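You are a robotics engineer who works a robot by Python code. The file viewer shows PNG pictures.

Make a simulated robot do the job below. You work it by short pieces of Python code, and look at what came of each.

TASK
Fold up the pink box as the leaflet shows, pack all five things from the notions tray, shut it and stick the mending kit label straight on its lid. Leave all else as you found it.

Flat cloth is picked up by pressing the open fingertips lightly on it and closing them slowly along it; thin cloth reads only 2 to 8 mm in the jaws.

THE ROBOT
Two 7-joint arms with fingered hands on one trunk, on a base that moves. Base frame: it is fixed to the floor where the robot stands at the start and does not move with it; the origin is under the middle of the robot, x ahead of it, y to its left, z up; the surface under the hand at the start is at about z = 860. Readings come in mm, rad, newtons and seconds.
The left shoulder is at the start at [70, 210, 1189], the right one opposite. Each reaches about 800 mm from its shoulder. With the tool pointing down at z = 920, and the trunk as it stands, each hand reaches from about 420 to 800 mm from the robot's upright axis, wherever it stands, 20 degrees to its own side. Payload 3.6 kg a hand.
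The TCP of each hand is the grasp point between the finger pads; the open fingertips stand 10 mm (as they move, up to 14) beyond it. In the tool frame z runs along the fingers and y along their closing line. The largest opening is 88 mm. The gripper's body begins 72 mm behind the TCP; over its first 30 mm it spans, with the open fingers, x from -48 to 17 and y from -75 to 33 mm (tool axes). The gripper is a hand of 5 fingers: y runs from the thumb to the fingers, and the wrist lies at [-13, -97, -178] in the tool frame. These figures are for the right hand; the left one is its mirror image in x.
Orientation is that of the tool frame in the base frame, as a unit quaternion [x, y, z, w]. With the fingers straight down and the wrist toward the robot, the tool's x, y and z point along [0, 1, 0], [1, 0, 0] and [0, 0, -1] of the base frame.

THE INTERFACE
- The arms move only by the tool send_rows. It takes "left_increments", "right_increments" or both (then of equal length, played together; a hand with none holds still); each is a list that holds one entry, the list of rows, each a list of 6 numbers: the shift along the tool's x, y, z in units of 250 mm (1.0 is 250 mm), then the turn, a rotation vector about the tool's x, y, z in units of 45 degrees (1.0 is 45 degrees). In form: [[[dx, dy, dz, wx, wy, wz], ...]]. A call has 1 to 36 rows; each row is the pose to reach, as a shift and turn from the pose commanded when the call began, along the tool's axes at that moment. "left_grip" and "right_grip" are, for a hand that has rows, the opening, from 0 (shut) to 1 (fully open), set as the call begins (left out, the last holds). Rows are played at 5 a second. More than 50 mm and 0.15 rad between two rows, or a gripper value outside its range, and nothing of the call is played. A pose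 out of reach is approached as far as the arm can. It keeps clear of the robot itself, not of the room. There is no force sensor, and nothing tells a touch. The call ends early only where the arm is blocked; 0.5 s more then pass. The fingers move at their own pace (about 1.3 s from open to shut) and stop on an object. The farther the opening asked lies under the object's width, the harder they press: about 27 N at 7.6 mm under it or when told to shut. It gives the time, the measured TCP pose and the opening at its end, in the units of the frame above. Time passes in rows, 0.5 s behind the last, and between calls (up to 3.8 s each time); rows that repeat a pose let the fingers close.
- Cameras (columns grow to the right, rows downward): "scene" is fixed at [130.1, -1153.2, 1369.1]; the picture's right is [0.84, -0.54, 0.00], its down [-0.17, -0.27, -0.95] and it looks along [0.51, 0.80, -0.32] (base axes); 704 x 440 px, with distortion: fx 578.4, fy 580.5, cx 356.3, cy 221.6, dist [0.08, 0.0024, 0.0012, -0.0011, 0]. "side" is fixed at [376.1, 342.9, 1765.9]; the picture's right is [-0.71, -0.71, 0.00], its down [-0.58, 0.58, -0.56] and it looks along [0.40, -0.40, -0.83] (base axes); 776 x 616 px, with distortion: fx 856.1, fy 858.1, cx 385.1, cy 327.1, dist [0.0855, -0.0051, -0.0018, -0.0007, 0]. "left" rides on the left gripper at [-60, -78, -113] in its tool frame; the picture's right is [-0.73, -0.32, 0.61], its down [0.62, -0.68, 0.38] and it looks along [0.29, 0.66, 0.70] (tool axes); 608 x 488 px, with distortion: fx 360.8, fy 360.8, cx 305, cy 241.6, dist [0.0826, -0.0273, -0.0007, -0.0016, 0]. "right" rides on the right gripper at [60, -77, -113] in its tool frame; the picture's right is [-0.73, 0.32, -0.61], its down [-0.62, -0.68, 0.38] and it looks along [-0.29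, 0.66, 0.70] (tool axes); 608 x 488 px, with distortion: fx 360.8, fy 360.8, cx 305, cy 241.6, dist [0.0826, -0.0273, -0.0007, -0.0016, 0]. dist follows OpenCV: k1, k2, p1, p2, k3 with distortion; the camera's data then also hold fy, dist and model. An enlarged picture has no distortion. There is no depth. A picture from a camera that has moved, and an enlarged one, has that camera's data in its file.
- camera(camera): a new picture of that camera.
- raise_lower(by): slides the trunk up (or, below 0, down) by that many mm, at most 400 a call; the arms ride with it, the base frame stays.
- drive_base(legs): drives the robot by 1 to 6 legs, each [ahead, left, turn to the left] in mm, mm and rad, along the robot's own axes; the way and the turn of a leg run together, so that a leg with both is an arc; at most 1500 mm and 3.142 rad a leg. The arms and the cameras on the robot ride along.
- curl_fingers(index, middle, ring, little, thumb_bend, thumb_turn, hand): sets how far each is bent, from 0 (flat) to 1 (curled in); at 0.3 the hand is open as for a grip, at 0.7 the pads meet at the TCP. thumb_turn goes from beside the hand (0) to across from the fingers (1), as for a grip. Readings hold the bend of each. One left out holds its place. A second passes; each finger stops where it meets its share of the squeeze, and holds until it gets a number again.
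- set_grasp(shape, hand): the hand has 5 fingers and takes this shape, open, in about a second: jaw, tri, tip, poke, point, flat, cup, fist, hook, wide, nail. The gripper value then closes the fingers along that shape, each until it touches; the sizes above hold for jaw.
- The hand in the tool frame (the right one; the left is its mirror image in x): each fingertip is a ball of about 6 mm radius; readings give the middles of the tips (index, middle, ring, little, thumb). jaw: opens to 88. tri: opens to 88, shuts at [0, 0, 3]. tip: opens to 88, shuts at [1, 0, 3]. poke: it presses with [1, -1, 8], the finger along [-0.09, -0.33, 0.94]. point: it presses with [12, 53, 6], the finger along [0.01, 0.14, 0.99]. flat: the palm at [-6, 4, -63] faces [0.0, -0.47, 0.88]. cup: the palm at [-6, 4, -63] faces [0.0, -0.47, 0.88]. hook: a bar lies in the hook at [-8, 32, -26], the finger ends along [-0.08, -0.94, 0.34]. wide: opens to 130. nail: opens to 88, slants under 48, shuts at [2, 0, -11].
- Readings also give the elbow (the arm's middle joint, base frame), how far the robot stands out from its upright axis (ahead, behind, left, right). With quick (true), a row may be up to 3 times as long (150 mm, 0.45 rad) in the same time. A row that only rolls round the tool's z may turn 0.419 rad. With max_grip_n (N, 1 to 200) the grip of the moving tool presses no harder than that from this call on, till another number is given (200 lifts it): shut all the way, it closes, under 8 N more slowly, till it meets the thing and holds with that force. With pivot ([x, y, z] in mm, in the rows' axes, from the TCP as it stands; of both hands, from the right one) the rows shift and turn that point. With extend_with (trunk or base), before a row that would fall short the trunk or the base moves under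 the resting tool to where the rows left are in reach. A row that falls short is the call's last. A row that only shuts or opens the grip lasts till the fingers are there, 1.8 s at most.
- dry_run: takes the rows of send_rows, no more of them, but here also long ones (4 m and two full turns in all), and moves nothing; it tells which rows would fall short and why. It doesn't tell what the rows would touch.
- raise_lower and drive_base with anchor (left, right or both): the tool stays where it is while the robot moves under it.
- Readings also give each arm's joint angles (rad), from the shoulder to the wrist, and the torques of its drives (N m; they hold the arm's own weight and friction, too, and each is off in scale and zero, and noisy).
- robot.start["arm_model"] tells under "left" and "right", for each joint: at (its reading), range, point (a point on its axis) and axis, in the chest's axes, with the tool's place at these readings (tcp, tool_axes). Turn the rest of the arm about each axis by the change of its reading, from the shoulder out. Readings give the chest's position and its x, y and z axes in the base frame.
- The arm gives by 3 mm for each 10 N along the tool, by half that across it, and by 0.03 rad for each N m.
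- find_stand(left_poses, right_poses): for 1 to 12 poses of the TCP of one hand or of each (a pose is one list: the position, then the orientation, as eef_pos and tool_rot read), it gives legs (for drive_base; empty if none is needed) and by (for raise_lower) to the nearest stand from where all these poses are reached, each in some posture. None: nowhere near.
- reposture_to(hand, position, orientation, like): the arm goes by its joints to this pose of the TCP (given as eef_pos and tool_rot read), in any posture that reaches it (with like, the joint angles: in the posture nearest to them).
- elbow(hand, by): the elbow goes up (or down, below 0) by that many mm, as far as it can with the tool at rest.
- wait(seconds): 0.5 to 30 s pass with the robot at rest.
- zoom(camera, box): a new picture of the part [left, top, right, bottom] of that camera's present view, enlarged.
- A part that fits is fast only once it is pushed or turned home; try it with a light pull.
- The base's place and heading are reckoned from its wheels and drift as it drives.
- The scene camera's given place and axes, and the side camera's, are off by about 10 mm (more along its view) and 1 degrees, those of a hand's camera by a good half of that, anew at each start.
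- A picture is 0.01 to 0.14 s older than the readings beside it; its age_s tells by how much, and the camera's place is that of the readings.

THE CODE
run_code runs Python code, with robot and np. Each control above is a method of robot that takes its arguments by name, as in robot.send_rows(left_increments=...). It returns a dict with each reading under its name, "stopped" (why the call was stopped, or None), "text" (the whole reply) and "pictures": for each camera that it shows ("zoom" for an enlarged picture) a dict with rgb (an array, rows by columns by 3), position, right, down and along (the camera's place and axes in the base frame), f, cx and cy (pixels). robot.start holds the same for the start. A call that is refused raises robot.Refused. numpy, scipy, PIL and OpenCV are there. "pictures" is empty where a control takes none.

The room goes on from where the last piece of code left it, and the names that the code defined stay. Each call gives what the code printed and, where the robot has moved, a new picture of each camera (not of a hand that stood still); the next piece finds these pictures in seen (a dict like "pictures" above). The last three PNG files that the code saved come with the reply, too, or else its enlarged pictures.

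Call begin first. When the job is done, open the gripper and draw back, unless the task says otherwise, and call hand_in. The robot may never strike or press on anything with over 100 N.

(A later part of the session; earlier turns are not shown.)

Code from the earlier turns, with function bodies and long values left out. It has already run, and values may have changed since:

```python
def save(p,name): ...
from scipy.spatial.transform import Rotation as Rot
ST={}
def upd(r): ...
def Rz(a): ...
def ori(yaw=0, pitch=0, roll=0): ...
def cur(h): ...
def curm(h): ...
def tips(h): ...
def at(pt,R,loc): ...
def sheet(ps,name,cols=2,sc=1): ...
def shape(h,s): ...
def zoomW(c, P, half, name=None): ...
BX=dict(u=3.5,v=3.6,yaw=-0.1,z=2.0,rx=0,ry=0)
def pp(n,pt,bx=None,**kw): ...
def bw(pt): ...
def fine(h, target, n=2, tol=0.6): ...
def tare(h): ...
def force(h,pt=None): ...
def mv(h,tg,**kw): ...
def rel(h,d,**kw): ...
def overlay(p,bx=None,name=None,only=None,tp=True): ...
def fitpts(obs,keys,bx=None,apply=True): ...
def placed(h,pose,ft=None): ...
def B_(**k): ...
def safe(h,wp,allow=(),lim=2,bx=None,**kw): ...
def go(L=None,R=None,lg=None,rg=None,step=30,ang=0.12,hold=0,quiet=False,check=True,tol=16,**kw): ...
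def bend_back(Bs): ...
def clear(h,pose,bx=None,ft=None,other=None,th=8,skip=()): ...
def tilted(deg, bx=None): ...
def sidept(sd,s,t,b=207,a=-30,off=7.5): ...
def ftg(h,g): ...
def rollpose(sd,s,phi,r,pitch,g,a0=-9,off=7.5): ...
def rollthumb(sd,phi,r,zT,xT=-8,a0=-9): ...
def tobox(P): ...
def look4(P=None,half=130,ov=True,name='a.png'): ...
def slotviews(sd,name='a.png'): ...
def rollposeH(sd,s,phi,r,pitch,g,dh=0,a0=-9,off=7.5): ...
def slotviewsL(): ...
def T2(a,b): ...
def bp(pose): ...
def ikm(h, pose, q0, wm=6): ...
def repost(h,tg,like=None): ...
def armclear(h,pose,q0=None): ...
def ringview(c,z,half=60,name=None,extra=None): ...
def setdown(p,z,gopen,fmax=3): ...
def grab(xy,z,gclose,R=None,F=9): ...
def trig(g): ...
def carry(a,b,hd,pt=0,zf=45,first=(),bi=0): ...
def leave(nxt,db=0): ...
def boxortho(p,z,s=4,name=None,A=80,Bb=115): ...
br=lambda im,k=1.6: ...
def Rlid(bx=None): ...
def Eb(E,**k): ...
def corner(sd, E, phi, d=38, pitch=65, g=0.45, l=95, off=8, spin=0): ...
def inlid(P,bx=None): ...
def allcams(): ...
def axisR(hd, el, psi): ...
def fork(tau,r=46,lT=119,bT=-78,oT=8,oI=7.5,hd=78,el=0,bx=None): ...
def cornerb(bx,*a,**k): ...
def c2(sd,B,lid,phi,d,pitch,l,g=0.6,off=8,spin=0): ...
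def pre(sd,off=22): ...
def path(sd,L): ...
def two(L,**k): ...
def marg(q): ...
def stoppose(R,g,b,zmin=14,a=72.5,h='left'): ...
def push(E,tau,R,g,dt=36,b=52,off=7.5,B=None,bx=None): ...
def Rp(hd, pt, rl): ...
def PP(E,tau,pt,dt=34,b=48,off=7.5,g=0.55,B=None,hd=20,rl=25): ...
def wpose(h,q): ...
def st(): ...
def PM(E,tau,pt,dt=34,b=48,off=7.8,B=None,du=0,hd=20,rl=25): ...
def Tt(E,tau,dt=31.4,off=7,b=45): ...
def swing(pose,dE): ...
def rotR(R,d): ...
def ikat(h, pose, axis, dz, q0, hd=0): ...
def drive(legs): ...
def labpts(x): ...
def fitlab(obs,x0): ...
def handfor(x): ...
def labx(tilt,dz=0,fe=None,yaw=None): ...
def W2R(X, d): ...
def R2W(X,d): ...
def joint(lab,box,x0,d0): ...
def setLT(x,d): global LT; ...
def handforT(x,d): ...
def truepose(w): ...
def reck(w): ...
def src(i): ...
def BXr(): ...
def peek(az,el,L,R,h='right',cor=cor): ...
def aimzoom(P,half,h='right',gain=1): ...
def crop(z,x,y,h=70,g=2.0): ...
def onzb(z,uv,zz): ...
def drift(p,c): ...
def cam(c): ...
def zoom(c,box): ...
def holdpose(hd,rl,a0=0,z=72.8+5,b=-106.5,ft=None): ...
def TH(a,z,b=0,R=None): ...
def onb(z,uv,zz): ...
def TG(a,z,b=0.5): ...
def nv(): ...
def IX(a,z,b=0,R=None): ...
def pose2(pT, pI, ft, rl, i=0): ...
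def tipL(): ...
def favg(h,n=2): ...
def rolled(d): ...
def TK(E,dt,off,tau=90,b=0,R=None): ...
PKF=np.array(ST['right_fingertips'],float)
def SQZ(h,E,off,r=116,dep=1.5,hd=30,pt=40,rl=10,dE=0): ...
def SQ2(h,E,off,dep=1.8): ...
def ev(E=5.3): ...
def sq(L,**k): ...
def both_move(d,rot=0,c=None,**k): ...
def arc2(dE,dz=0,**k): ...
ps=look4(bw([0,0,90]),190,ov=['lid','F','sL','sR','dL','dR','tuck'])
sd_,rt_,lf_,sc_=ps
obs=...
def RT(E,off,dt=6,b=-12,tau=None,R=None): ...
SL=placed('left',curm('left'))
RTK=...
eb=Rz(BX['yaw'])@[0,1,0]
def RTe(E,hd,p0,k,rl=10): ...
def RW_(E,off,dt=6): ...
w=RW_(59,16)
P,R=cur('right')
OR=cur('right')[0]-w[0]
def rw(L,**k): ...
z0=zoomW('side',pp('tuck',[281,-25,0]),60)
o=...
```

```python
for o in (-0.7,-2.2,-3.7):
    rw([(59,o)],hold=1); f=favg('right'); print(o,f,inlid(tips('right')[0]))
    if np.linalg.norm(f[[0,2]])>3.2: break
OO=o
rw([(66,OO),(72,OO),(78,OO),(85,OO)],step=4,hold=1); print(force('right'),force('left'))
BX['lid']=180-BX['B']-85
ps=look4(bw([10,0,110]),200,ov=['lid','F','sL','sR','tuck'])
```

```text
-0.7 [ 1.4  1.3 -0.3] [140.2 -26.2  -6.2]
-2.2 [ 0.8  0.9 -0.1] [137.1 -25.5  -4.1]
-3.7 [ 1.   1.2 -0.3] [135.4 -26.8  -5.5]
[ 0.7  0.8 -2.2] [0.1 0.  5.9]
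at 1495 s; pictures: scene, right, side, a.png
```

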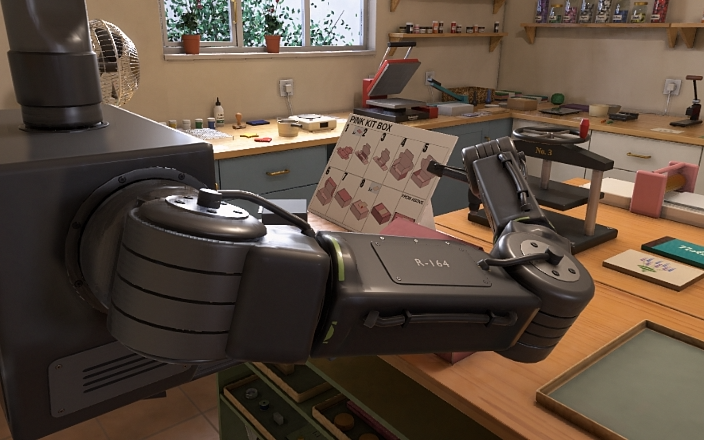

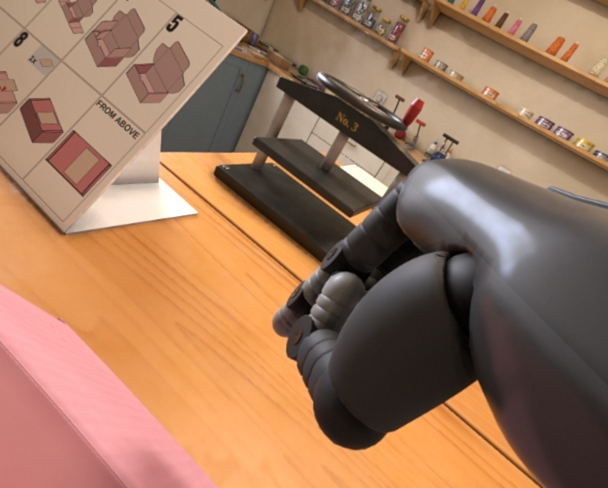

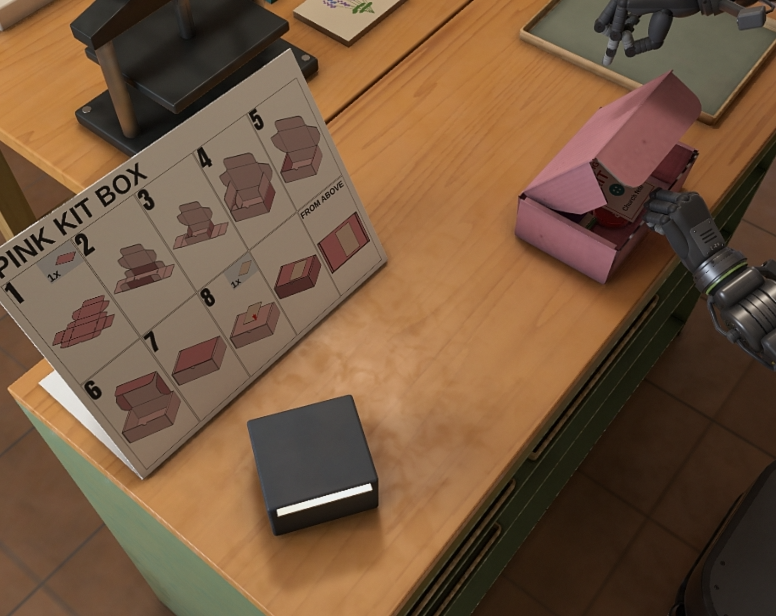

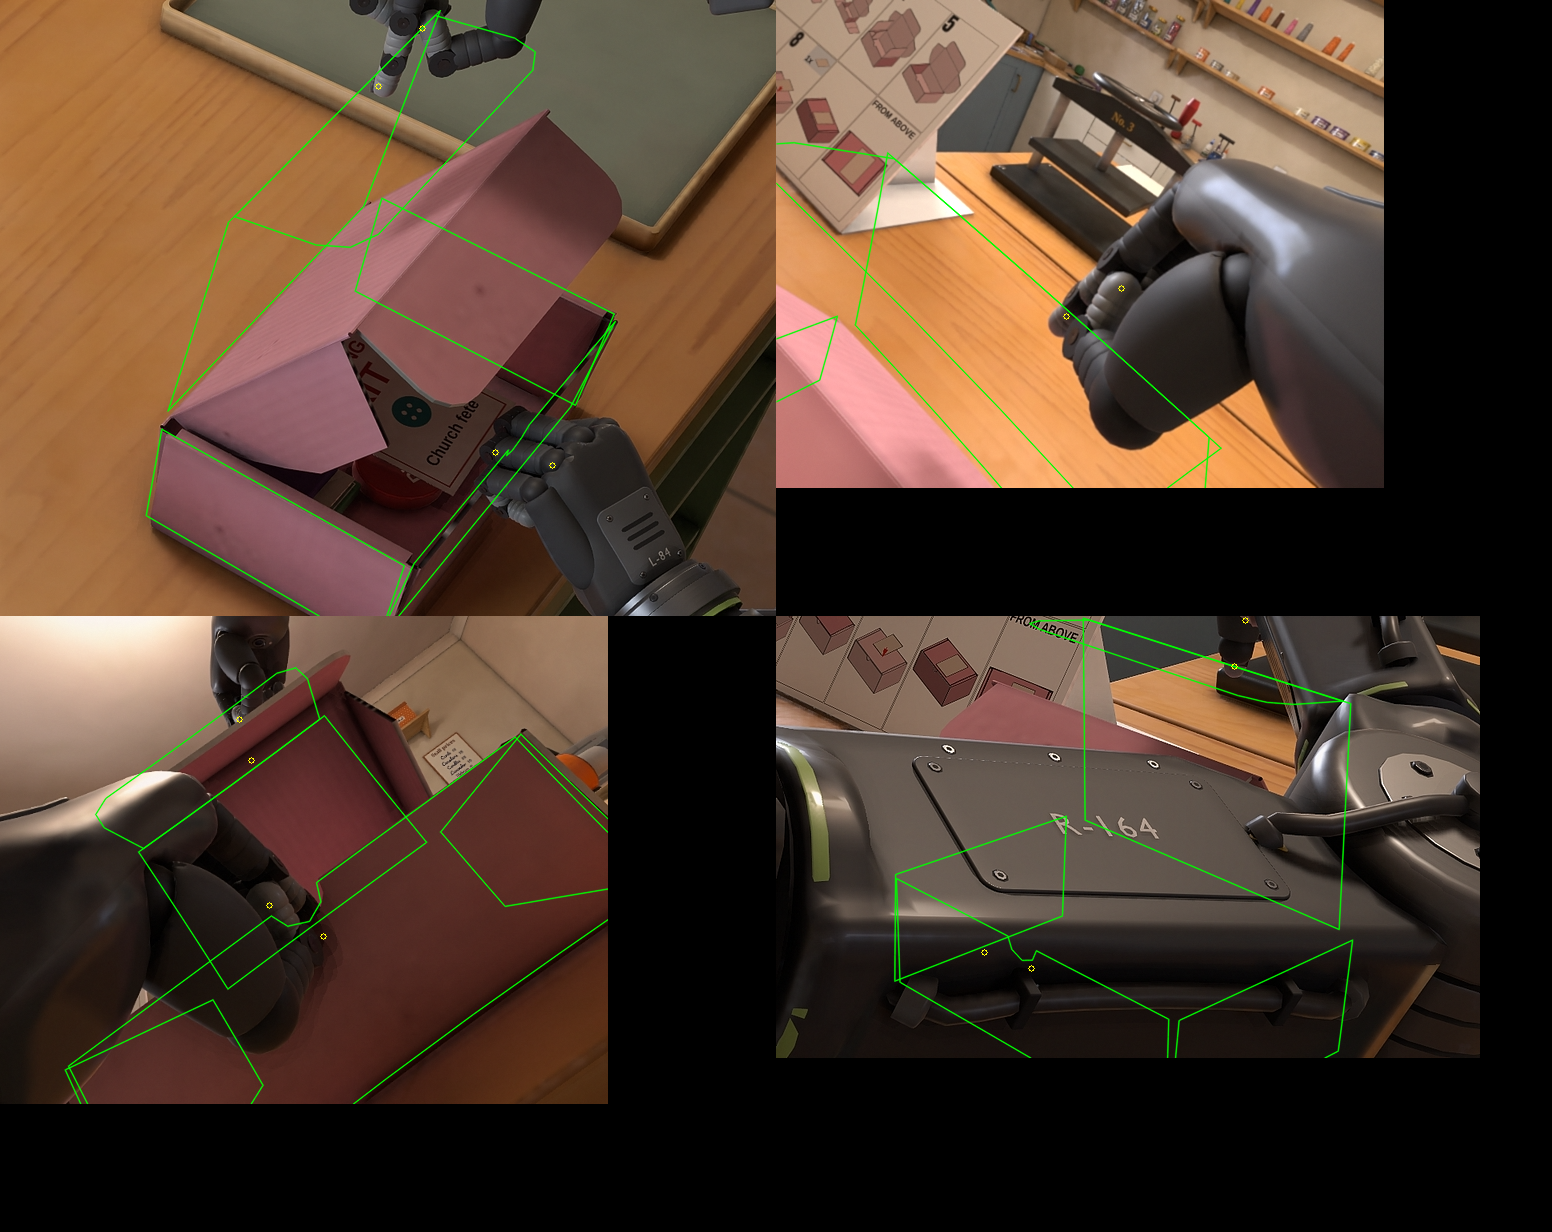

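```python
sd_,rt_,lf_,sc_=ps
obs=[(sd_,'sL',(71,177.5),(161,427)),(sd_,'sR',(-71,-177.5),(613,314)),(sd_,'sL',(71,108),(153,521)),(sd_,'sL',(-71,177.5),(411,567)),(sd_,'F',(-139,-105),(613,322)),(sd_,'F',(-69.5,-105),(577,408)),(sd_,'F',(-139,105),(420,565)),
(sd_,'lid',(275,-97),(548,111)),(sd_,'lid',(275,97),(351,331)),(sd_,'tuck',(338,72),(476,395)),(sd_,'dL',(247,157),(387,445)),(sd_,'dL',(200,157),(322,472)),
(lf_,'lid',(275,-97),(337,684-616)),(lf_,'F',(-139,-105),(523,731-616)),(lf_,'dR',(247,-157),(396,720-616))]
fitpts(obs,['u','v','yaw','B','F','lid','tuck','dL']); E0=180-BX['B']-BX['lid']; print(E0)
ea=Rz(BX['yaw'])@[1,0,0]; eb=Rz(BX['yaw'])@[0,1,0]
FJ=ftg('right',0.9)
def HK(E,r=131.5,b=-90,d=22,hd=55,pt=83): return at(pp('lid',[139.5+r,b,d],B_(lid=180-BX['B']-E)),Rp(hd,pt,0),FJ[4])
for hd,pt in ((55,83),(45,80),(45,70),(35,75)):
    o=[]; q=np.array(ST['right_joint angles'])
    for E,d in ((E0,24),(80,17),(106,17)):
        w=HK(E,d=d,hd=hd,pt=pt); q,e=ikm('right',w,q); o.append((round(e,1),round(marg(q),2),clear('right',w,B_(lid=180-BX['B']-E),ft=FJ,th=8,other=SL)))
    print(hd,pt,o,np.round(q,2))
```

```text
{'u': -57.5, 'v': -70.4, 'yaw': 0.0, 'B': 84.6, 'F': 86.4, 'lid': 41.8, 'tuck': 76.4, 'dL': 92.8} res mm [4.1, 1.9, 1.7, 0.3, 2.6, 2.4, 0.3, 1.1, 0.6, 0.0, 0.2, 0.9, 2.7, 2.3, 2.6]
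53.60000000000001
55 83 [(0.0, 0.82, ['thumb-tuck 0', 'thumb-dR 4']), (0.0, 0.79, ['thumb-tuck -0', 'thumb-dR 2']), (0.0, 0.59, ['thumb-tuck -0', 'thumb-dR 0'])] [ 1.1  0.3 -1.   0.8  0.3  0.8  0.8]
45 80 [(0.0, 0.9, ['thumb-tuck -1', 'thumb-dR 4']), (0.0, 0.87, ['thumb-tuck -0', 'thumb-dR 2']), (0.0, 0.74, ['thumb-tuck -0', 'thumb-dR 1'])] [ 1.   0.3 -1.1  1.   0.5  0.5  0.5]
45 70 [(0.0, 0.83, ['thumb-tuck -2', 'thumb-dR 4']), (0.0, 0.91, ['thumb-tuck -1', 'thumb-dR 2']), (0.0, 0.79, ['thumb-tuck -0', 'thumb-dR 2'])] [ 1.1  0.4 -1.1  1.1  0.5  0.3  0.6]
35 75 [(0.0, 0.72, ['thumb-tuck -3', 'thumb-dR 4']), (0.0, 0.71, ['thumb-tuck -1', 'thumb-dR 2']), (0.0, 0.7, ['thumb-tuck -0', 'thumb-dR 1'])] [ 0.9  0.3 -0.8  1.2  0.6  0.2  0.2]
at 1495 s; pictures: none, as the robot has not moved
```

```python
P,R=cur('right')
def HK2(E,b,d,r=130): return HK(E,r=r,b=b,d=d,hd=50,pt=80)
w=HK2(E0,-122,28)
safe('right',[(P+[-20,-40,50],R),(P+[-70,-130,45],Rp(35,45,5))],step=25,quiet=True)
shape('right','jaw'); mv('right',cur('right'),rg=0.9,hold=3,quiet=True); FJ=np.array(ST['right_fingertips'],float); print(FJ[4])
w=HK2(E0,-122,28)
safe('right',[(w[0]+[-15,-30,10],w[1]),w],step=20,hold=1,quiet=True); fine('right',w); OR=cur('right')[0]-w[0]; print(OR,inlid(tips('right')[4]))
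C_=pp('lid',[270,-97,25])
sheet([overlay(p,only=['lid','tuck','dR']) for p in (zoomW('scene',C_,70),zoomW('right',C_,60),zoomW('side',C_,80),cam('left'))],'a.png')
```

```text
right jaw [0.32, 0.35, 0.37, 0.43, 0.34, 0.97] [[4.3, 47.1, 3.1], [-10.4, 43.8, 3.9], [-22.9, 43.0, 1.8], [-35.4, 38.2, -10.8], [-0.7, -48.3, 1.9]] 79.7
[ -0.3 -45.8   1.9]
[ 1.3 -0.4 -0.9] [ 131.1 -122.7  -27.7]
at 1505 s; pictures: scene, right, side, a.png
```

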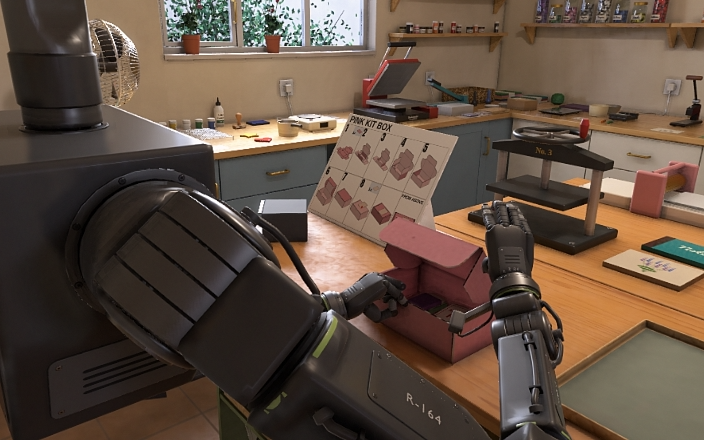

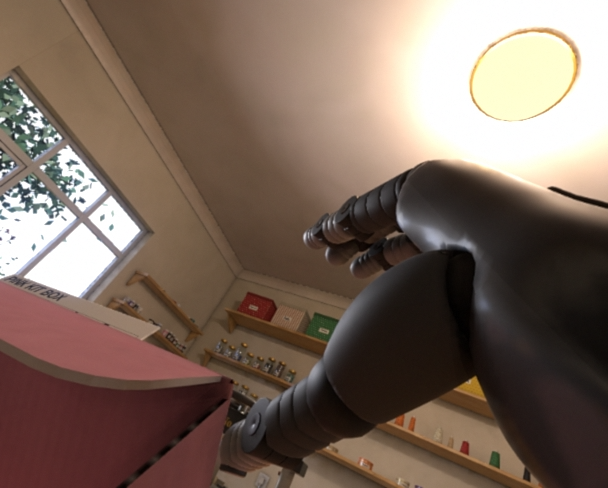

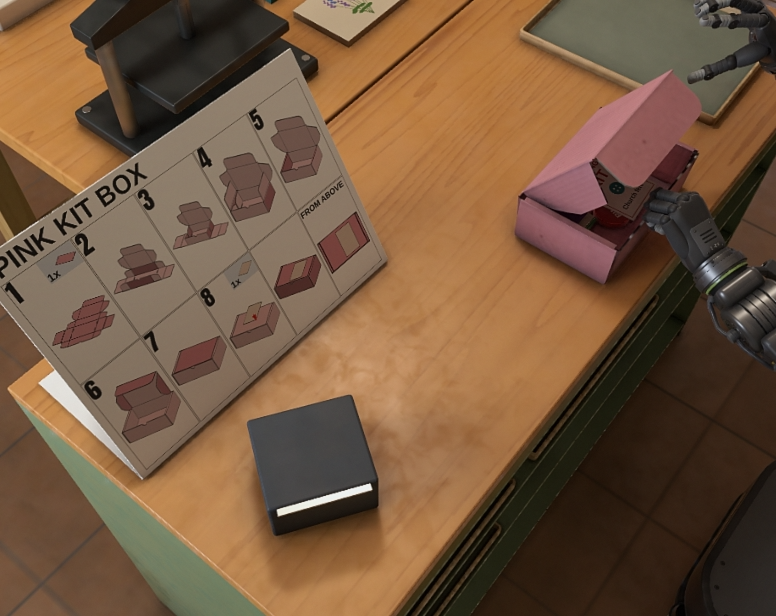

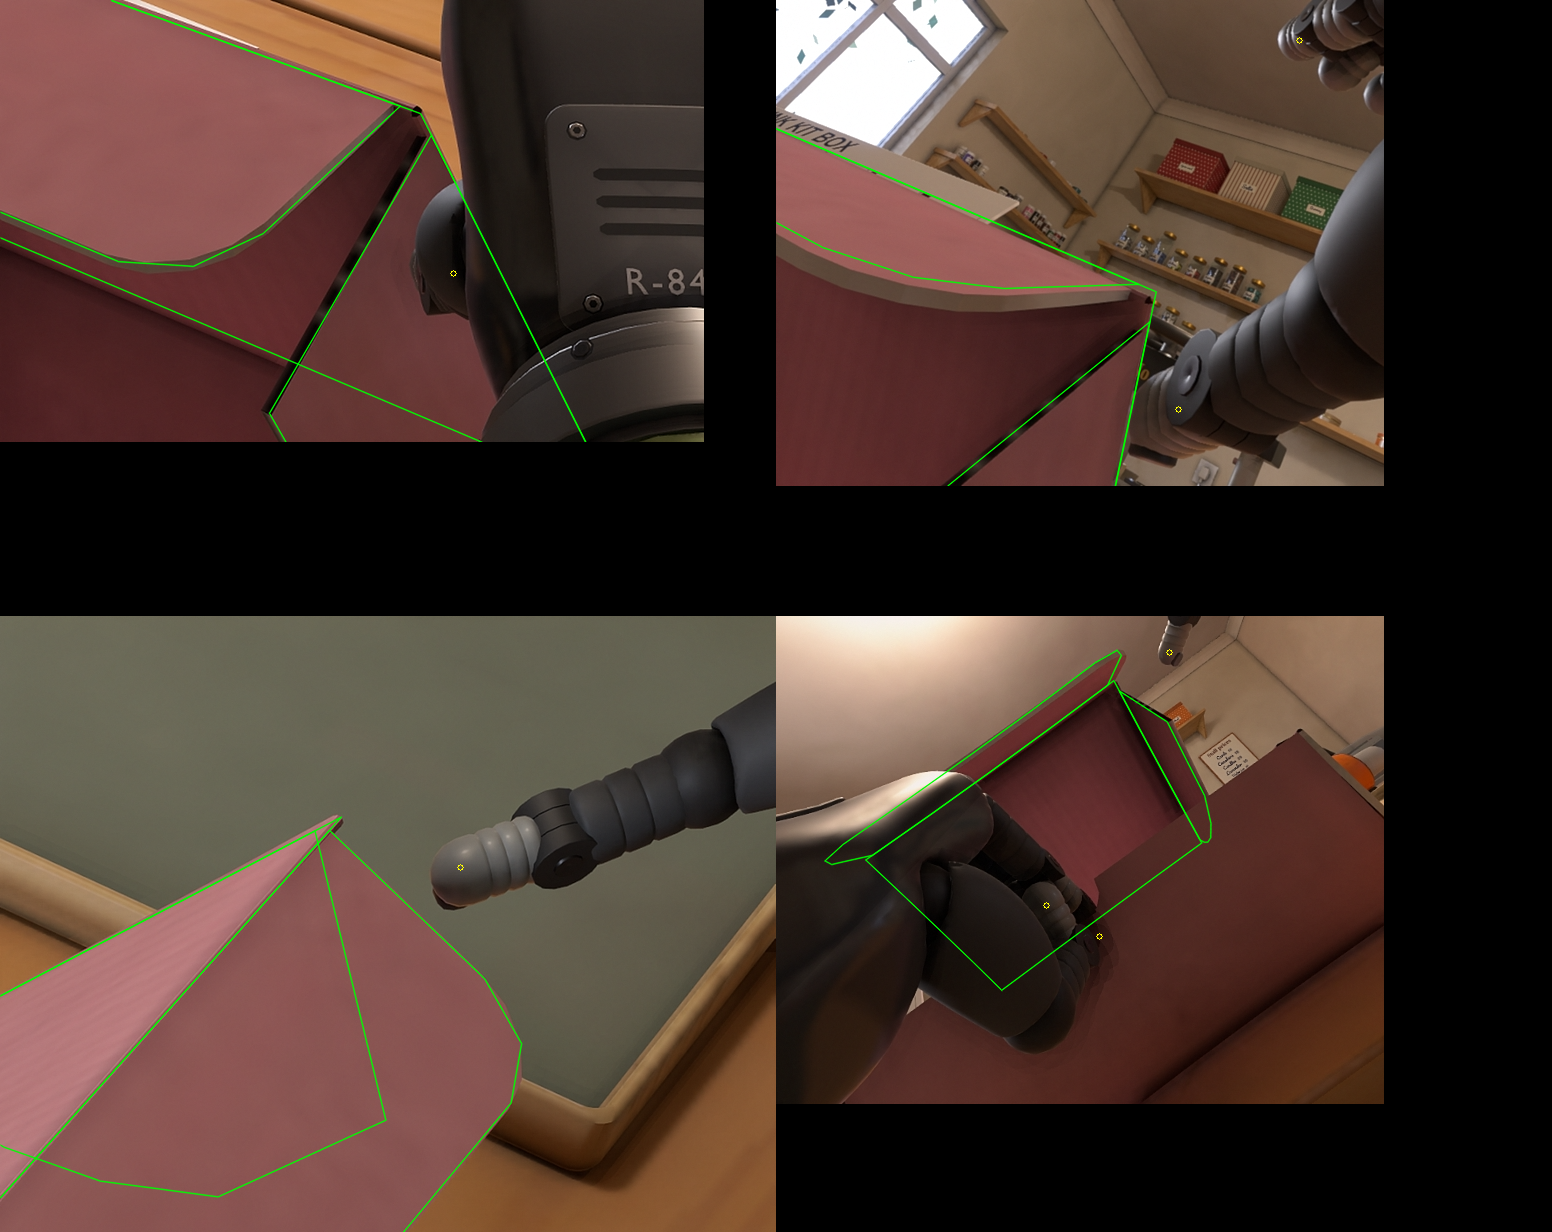

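```python
def hk(L,**k): go(R=[(lambda w:(w[0]+OR,w[1]))(HK2(*x)) for x in L],quiet=True,**k)
hk([(E0,-105,30,129),(E0,-86,30,129)],step=5,hold=1)
za=zoomW('scene',C_,70)
hk([(E0,-86,19,130)]+[(E,-86,18,130.5) for E in (60,67,74,80)],step=5,hold=1)
BX['lid']=180-BX['B']-80
ps=look4(bw([10,0,110]),200,ov=['lid','F','sL','sR','tuck']); save(za,'b.png')
```

```text
at 1513 s; pictures: scene, right, side, a.png, b.png
```

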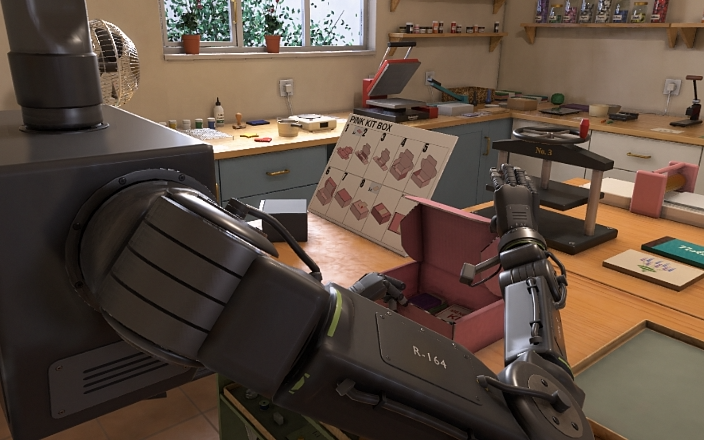

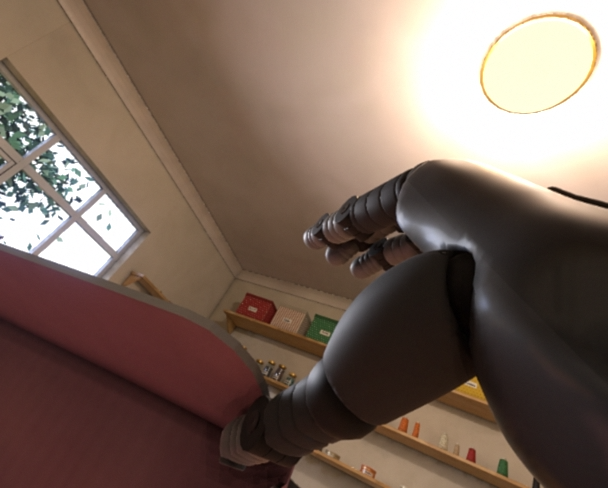

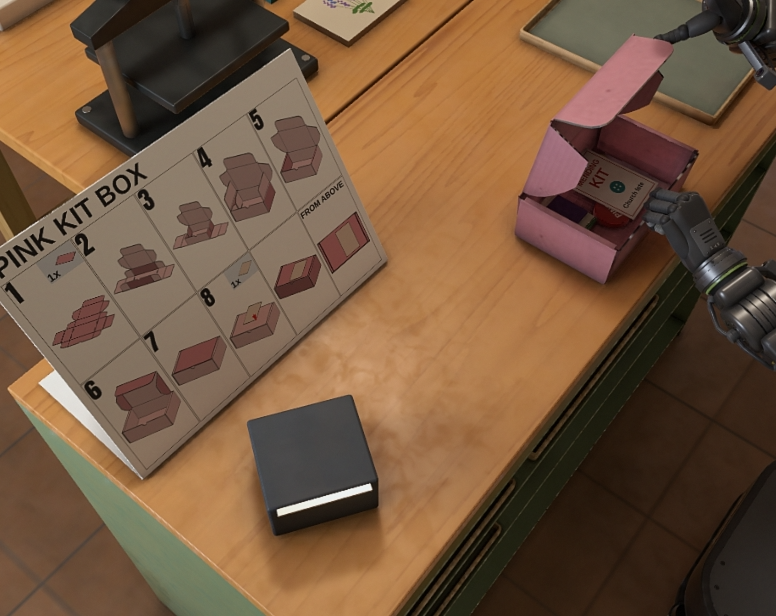

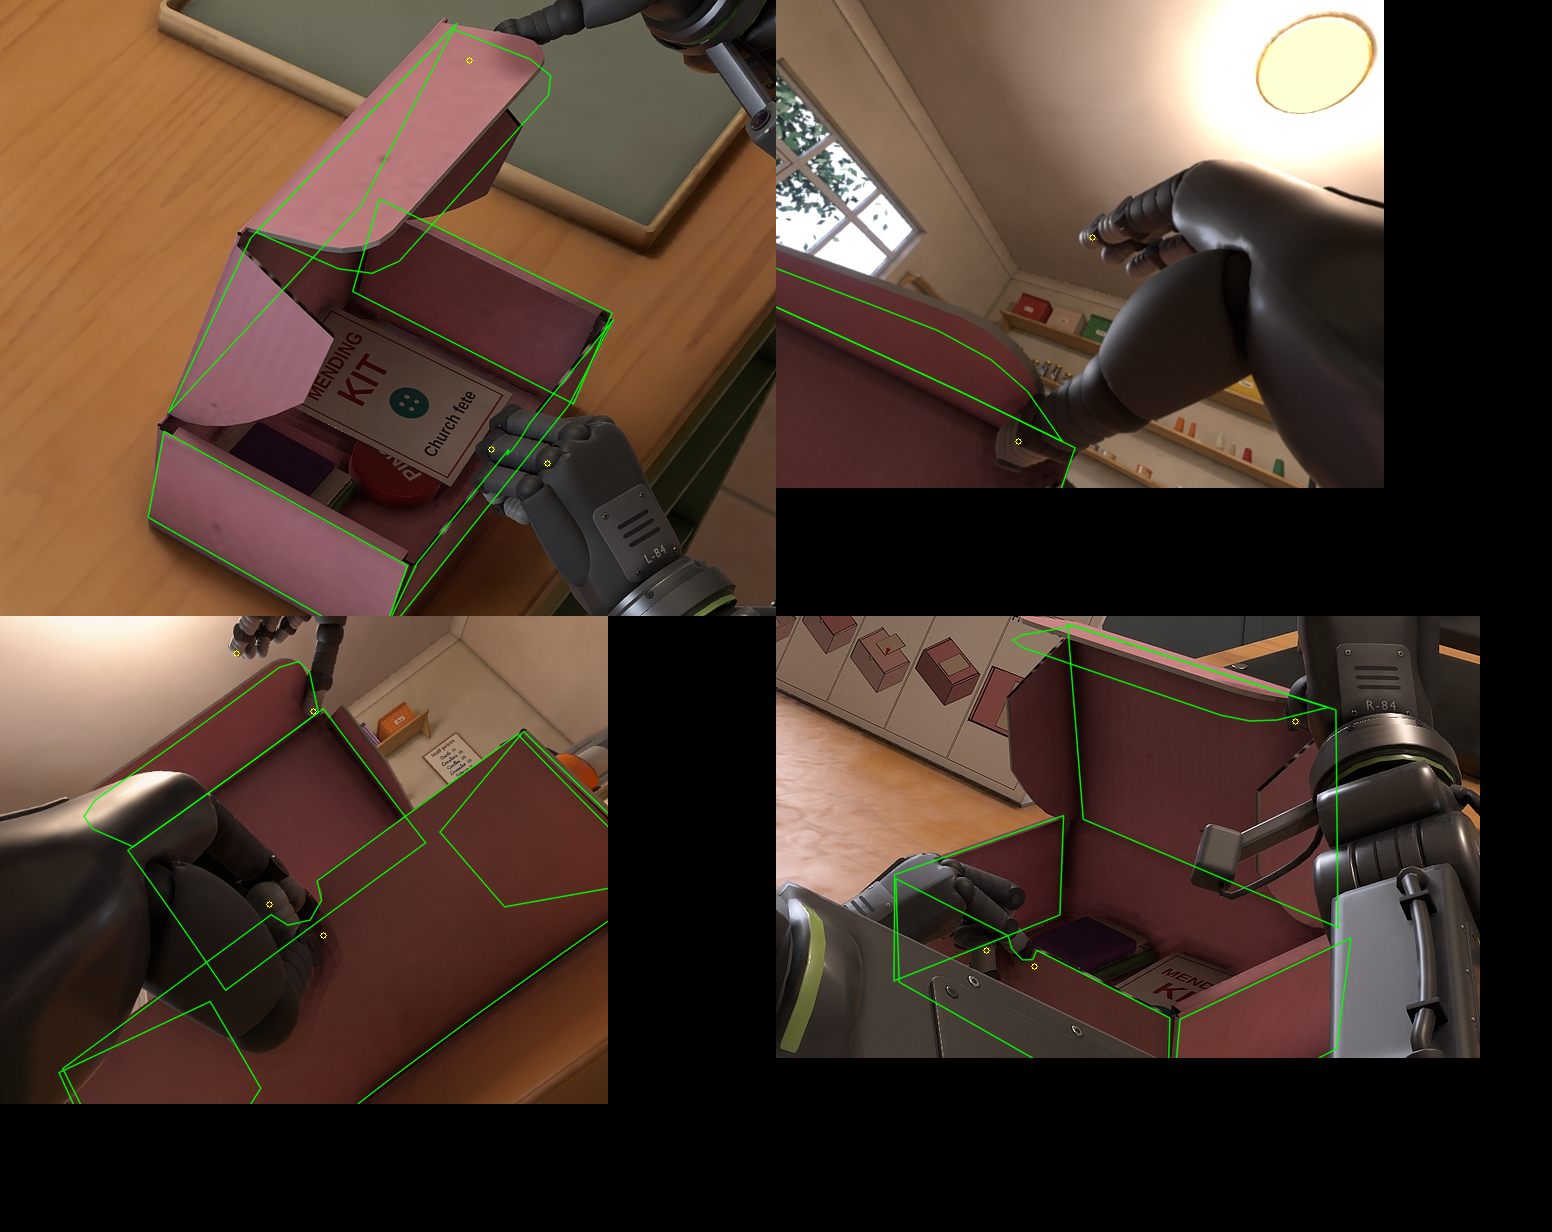

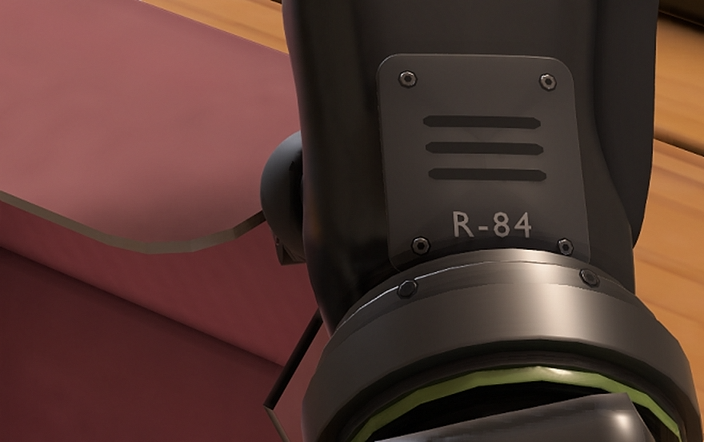

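```python
hk([(E,-86,19,129) for E in (87,94,100,104)],step=5,hold=1)
upd(robot.wait(seconds=25.0))
BX['lid']=180-BX['B']-106
ps=look4(bw([20,0,110]),210,ov=['lid','F','sL','sR','tuck'])
```

```text
at 1541 s; pictures: scene, right, side, a.png
```

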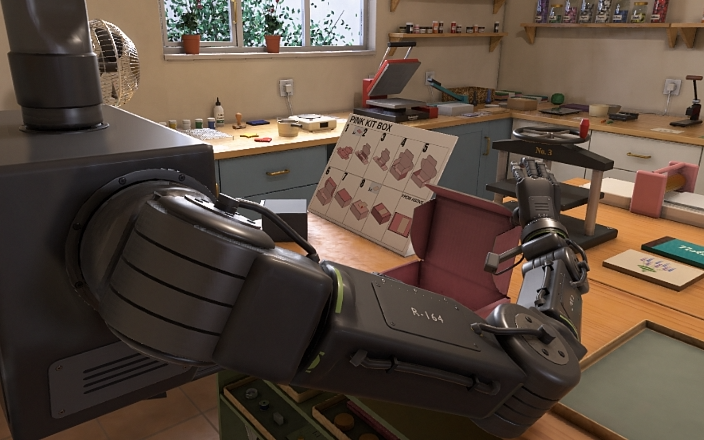

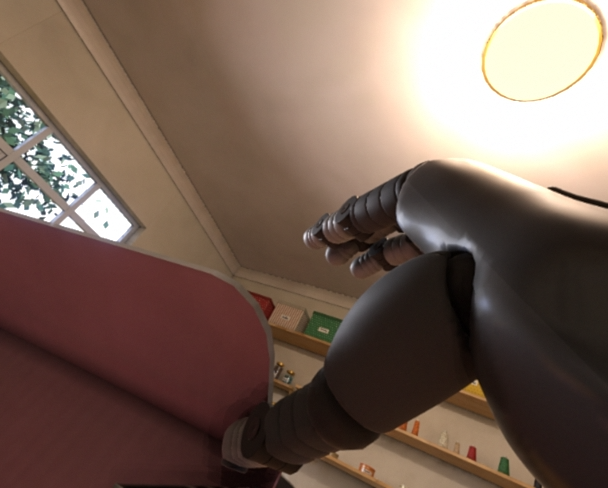

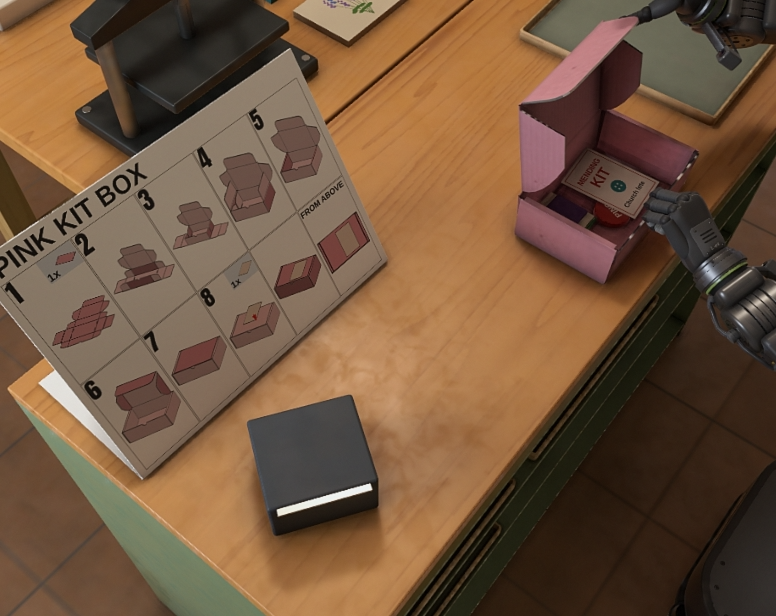

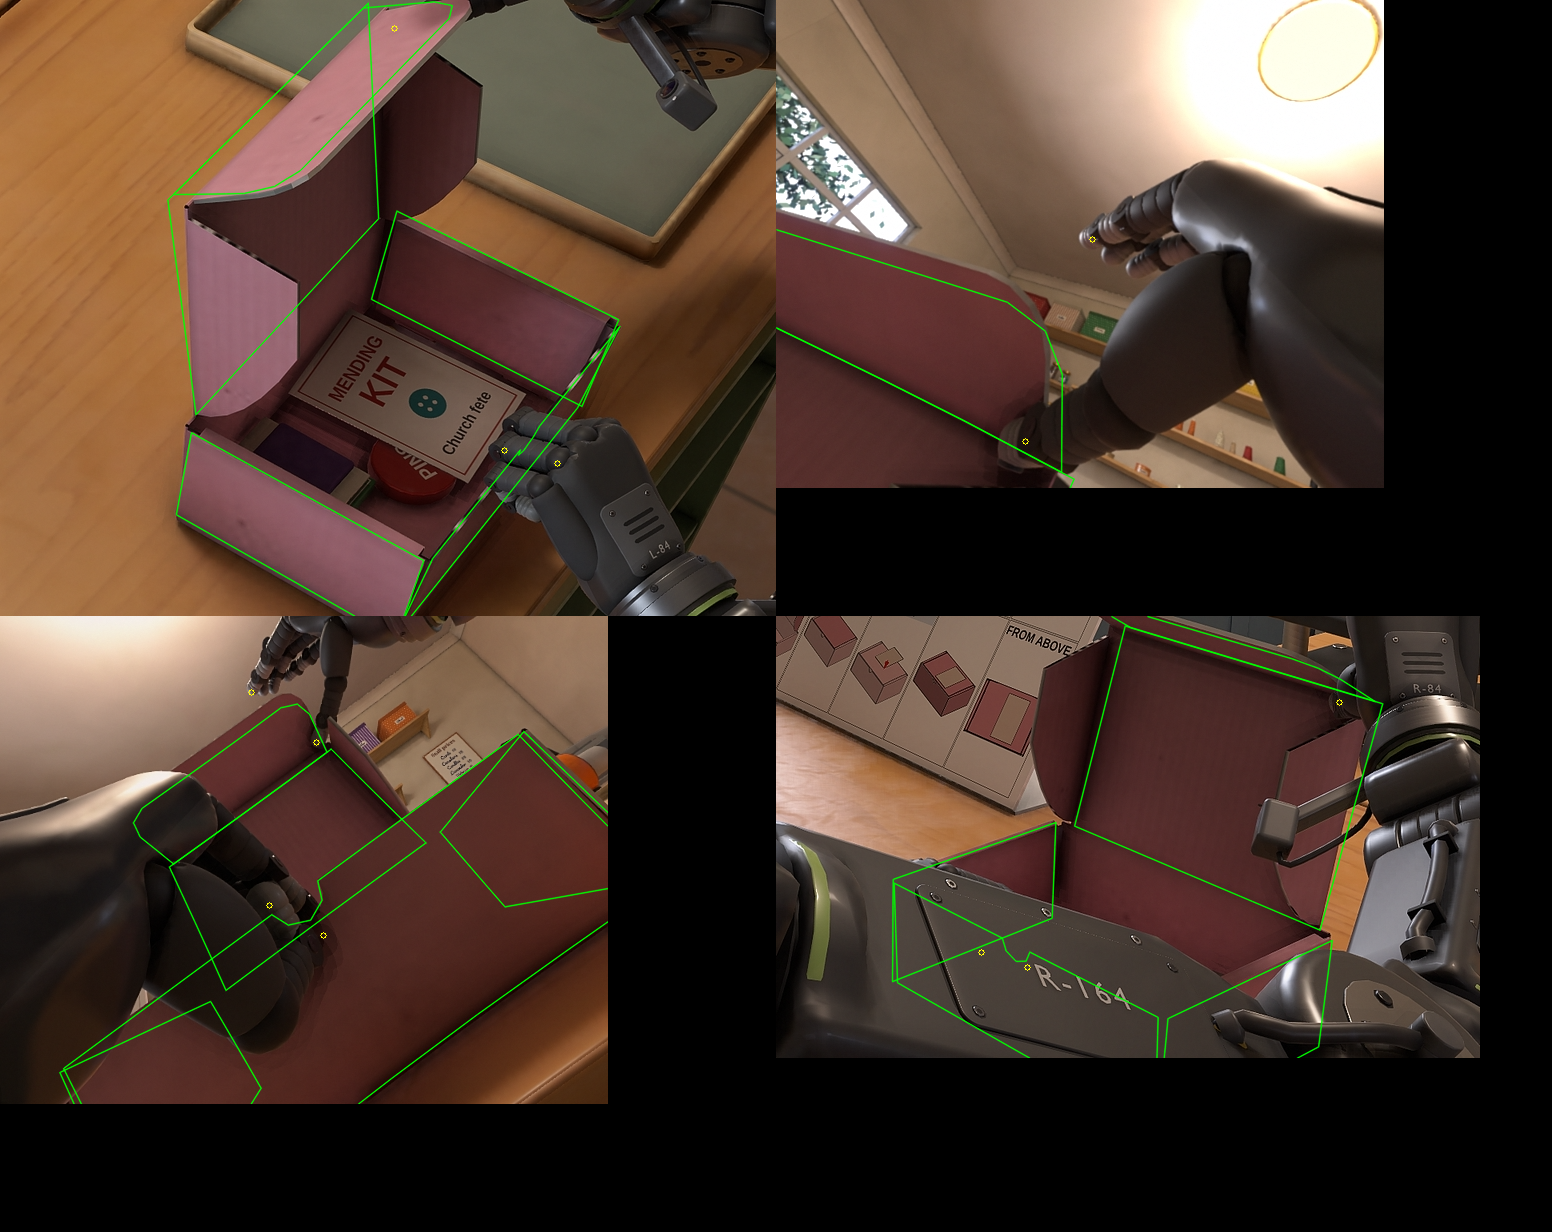

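```python
hk([(97,-86,20,128),(90,-86,24,128),(84,-87,32,128),(82,-105,36,128),(80,-135,40,128)],step=6)
P,R=cur('right'); go(R=[(P+[-70,-60,20],Rp(45,60,0))],step=20,quiet=True)
rel('left',ea*3+[0,0,10],step=3,quiet=True); rel('left',ea*1+[0,0,22],step=6,quiet=True)
P,R=cur('left'); go(L=[(P+[-40,30,35],R),(P+[-60,110,110],ori(-30,35))],step=20,hold=1,quiet=True)
BX['lid']=180-BX['B']-88
ps=[zoomW('side',bw([10,0,80]),200),cam('right'),cam('left'),zoomW('scene',bw([10,0,110]),210)]
sheet(ps,'a.png'); zl_=zoomW('side',bw([0,-15,18]),100); save({'rgb':br(zl_['rgb'])},'b.png')
```

```text
at 1552 s; pictures: scene, right, left, side, a.png, b.png
```

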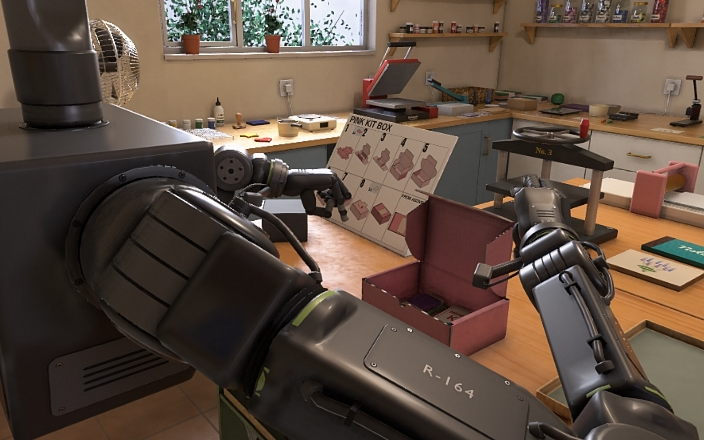

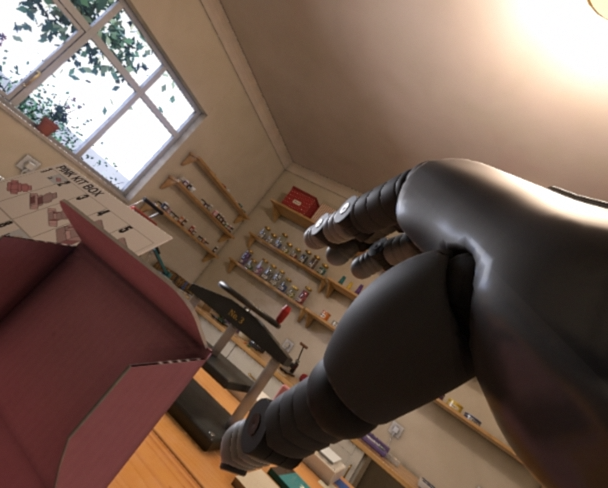

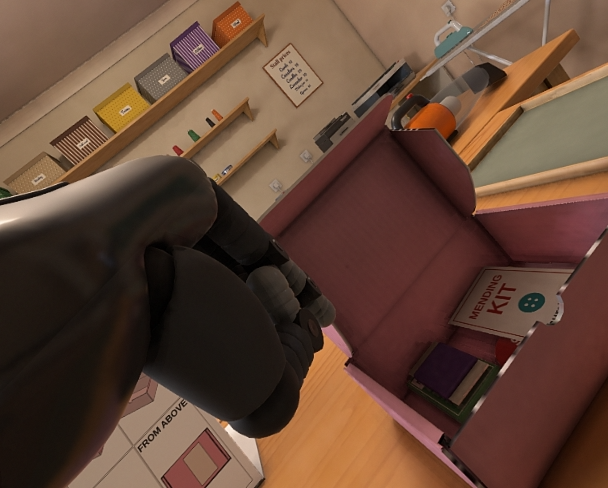

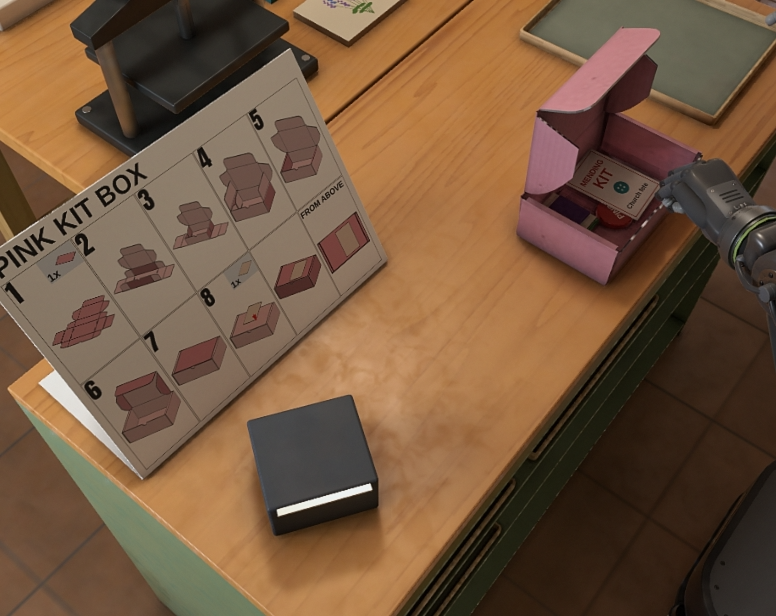

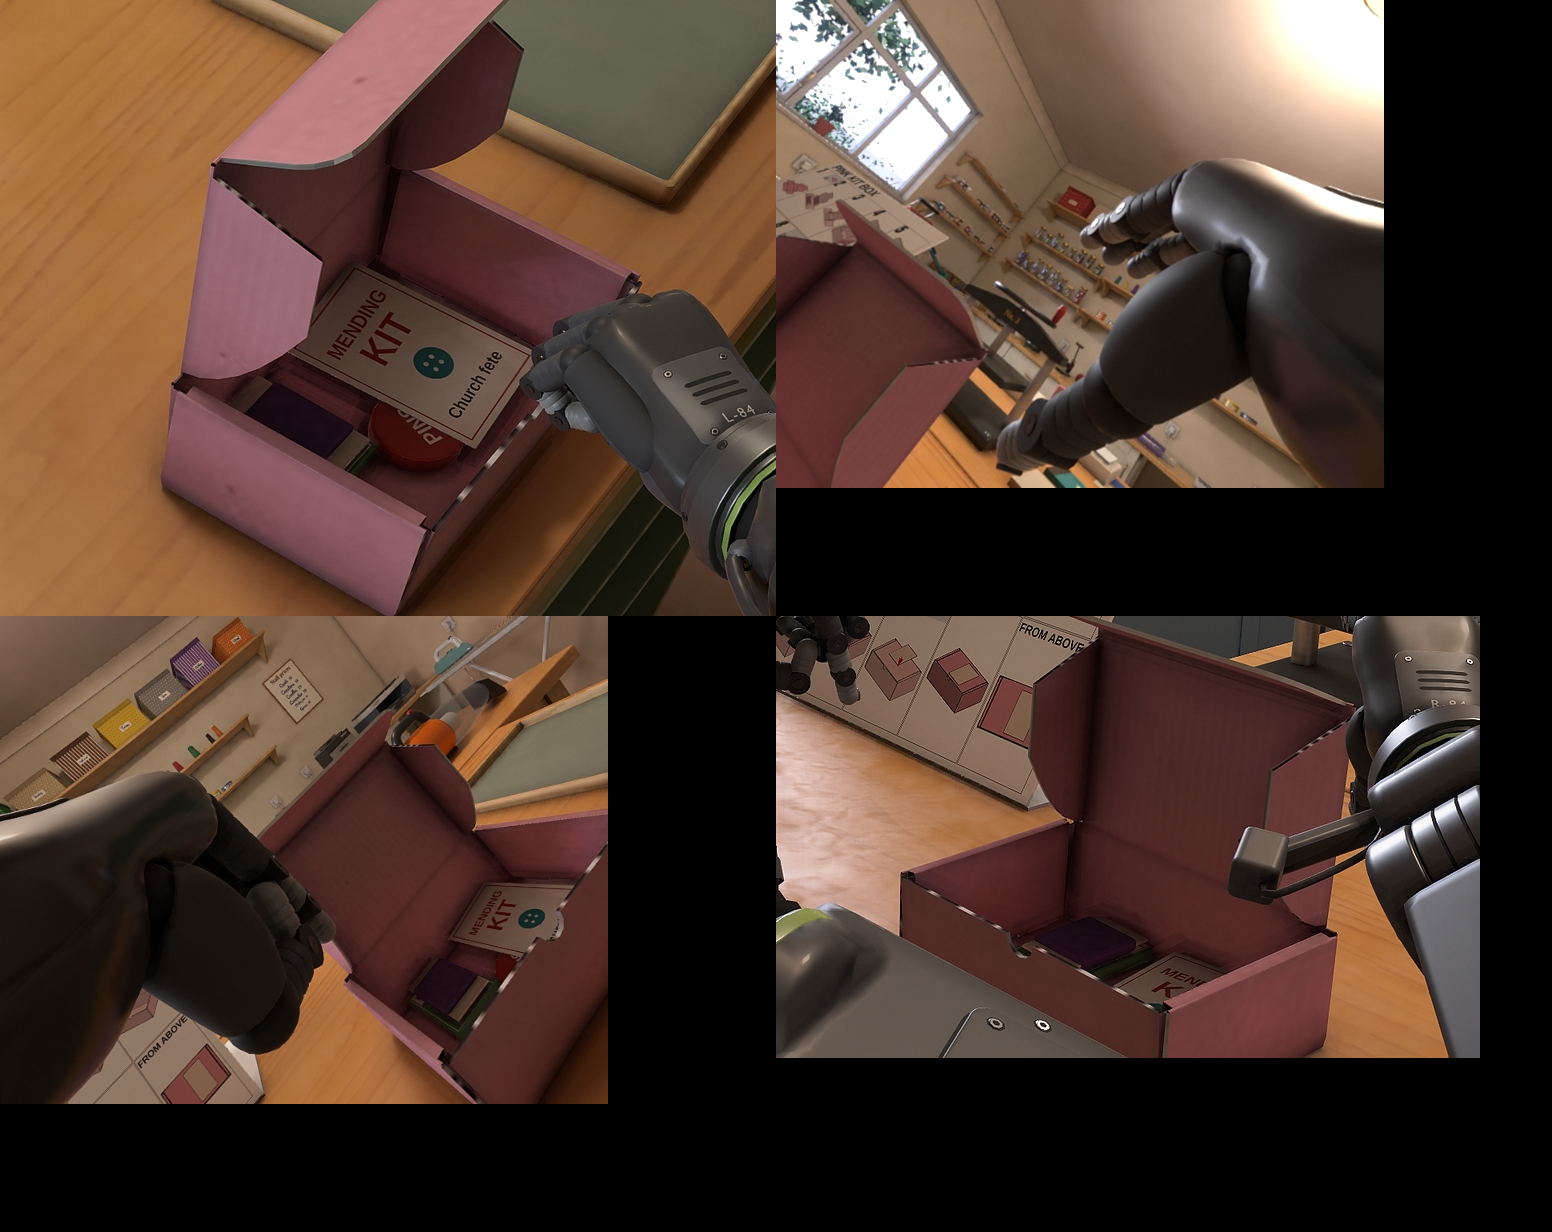

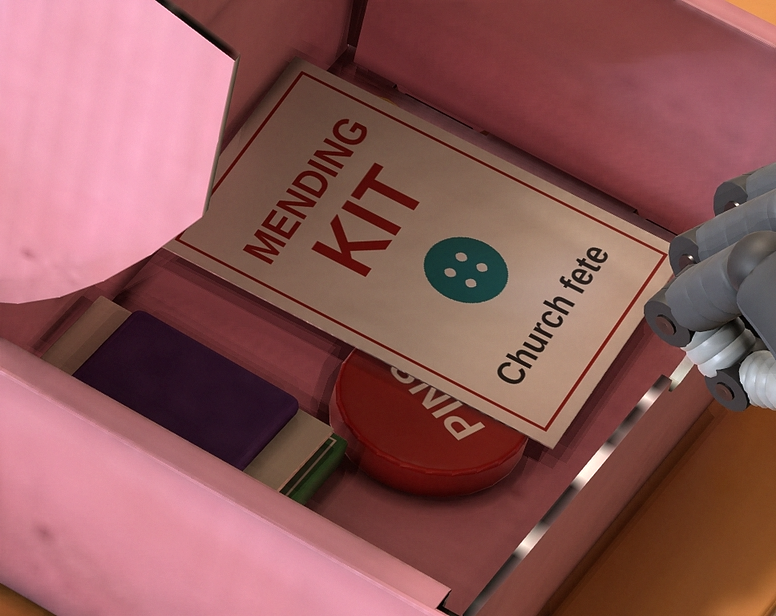

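```python
sd_,rt_,lf_,sc_=ps
obs=[(sd_,'sL',(71,177.5),(172,387)),(sd_,'sR',(-71,-177.5),(638,277)),(sd_,'sL',(71,108),(164,481)),(sd_,'sL',(-71,177.5),(423,534)),(sd_,'F',(-139,105),(432,532)),(sd_,'sL',(-71,108),(397,613)),
(sd_,'lid',(275,97),(214,164)),(sd_,'tuck',(338,72),(352,155)),(sd_,'dL',(247,157),(321,260)),(sd_,'dL',(200,157),(308,337)),(sd_,'dR',(247,-157),(522,50)),(sd_,'dR',(200,-157),(500,130)),
(rt_,'dR',(247,-157),(906-776,366)),(rt_,'dR',(200,-157),(847-776,437)),(rt_,'lid',(275,-97),(986-776,353)),
(lf_,'dR',(247,-157),(436,745-616)),(lf_,'sL',(71,177.5),(345,982-616)),(lf_,'sL',(-71,177.5),(442,1059-616)),
(sc_,'sL',(-71,177.5),(902-776,872-616)),(sc_,'sR',(-71,-177.5),(1168-776,1013-616)),(sc_,'sR',(71,-177.5),(1336-776,935-616)),(sc_,'dR',(247,-157),(1272-776,770-616)),(sc_,'dL',(247,157),(1031-776,683-616))]
fitpts(obs,['u','v','yaw','B','F','lid','tuck','dL','dR']); print(180-BX['B']-BX['lid'])
zL=zoomW('left',bw([20,-35,20]),70); zS=zoomW('scene',bw([45,-20,20]),50); zl_=zoomW('side',bw([0,-35,18]),85)
sheet([br(zl_['rgb']),br(zL['rgb'],2.2),br(zS['rgb'],2.2)],'a.png')
```

```text
{'u': -61.5, 'v': -69.7, 'yaw': -1.0, 'B': 83.8, 'F': 86.4, 'lid': 4.9, 'tuck': 71.1, 'dL': 92.9, 'dR': 95.0} res mm [3.0, 1.1, 2.4, 0.8, 1.0, 2.7, 0.3, 6.0, 1.5, 1.7, 1.1, 1.7, 1.8, 0.6, 4.3, 0.9, 2.7, 5.5, 1.2, 0.7, 1.8, 1.1, 1.6]
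91.3
at 1552 s; pictures: a.png
```

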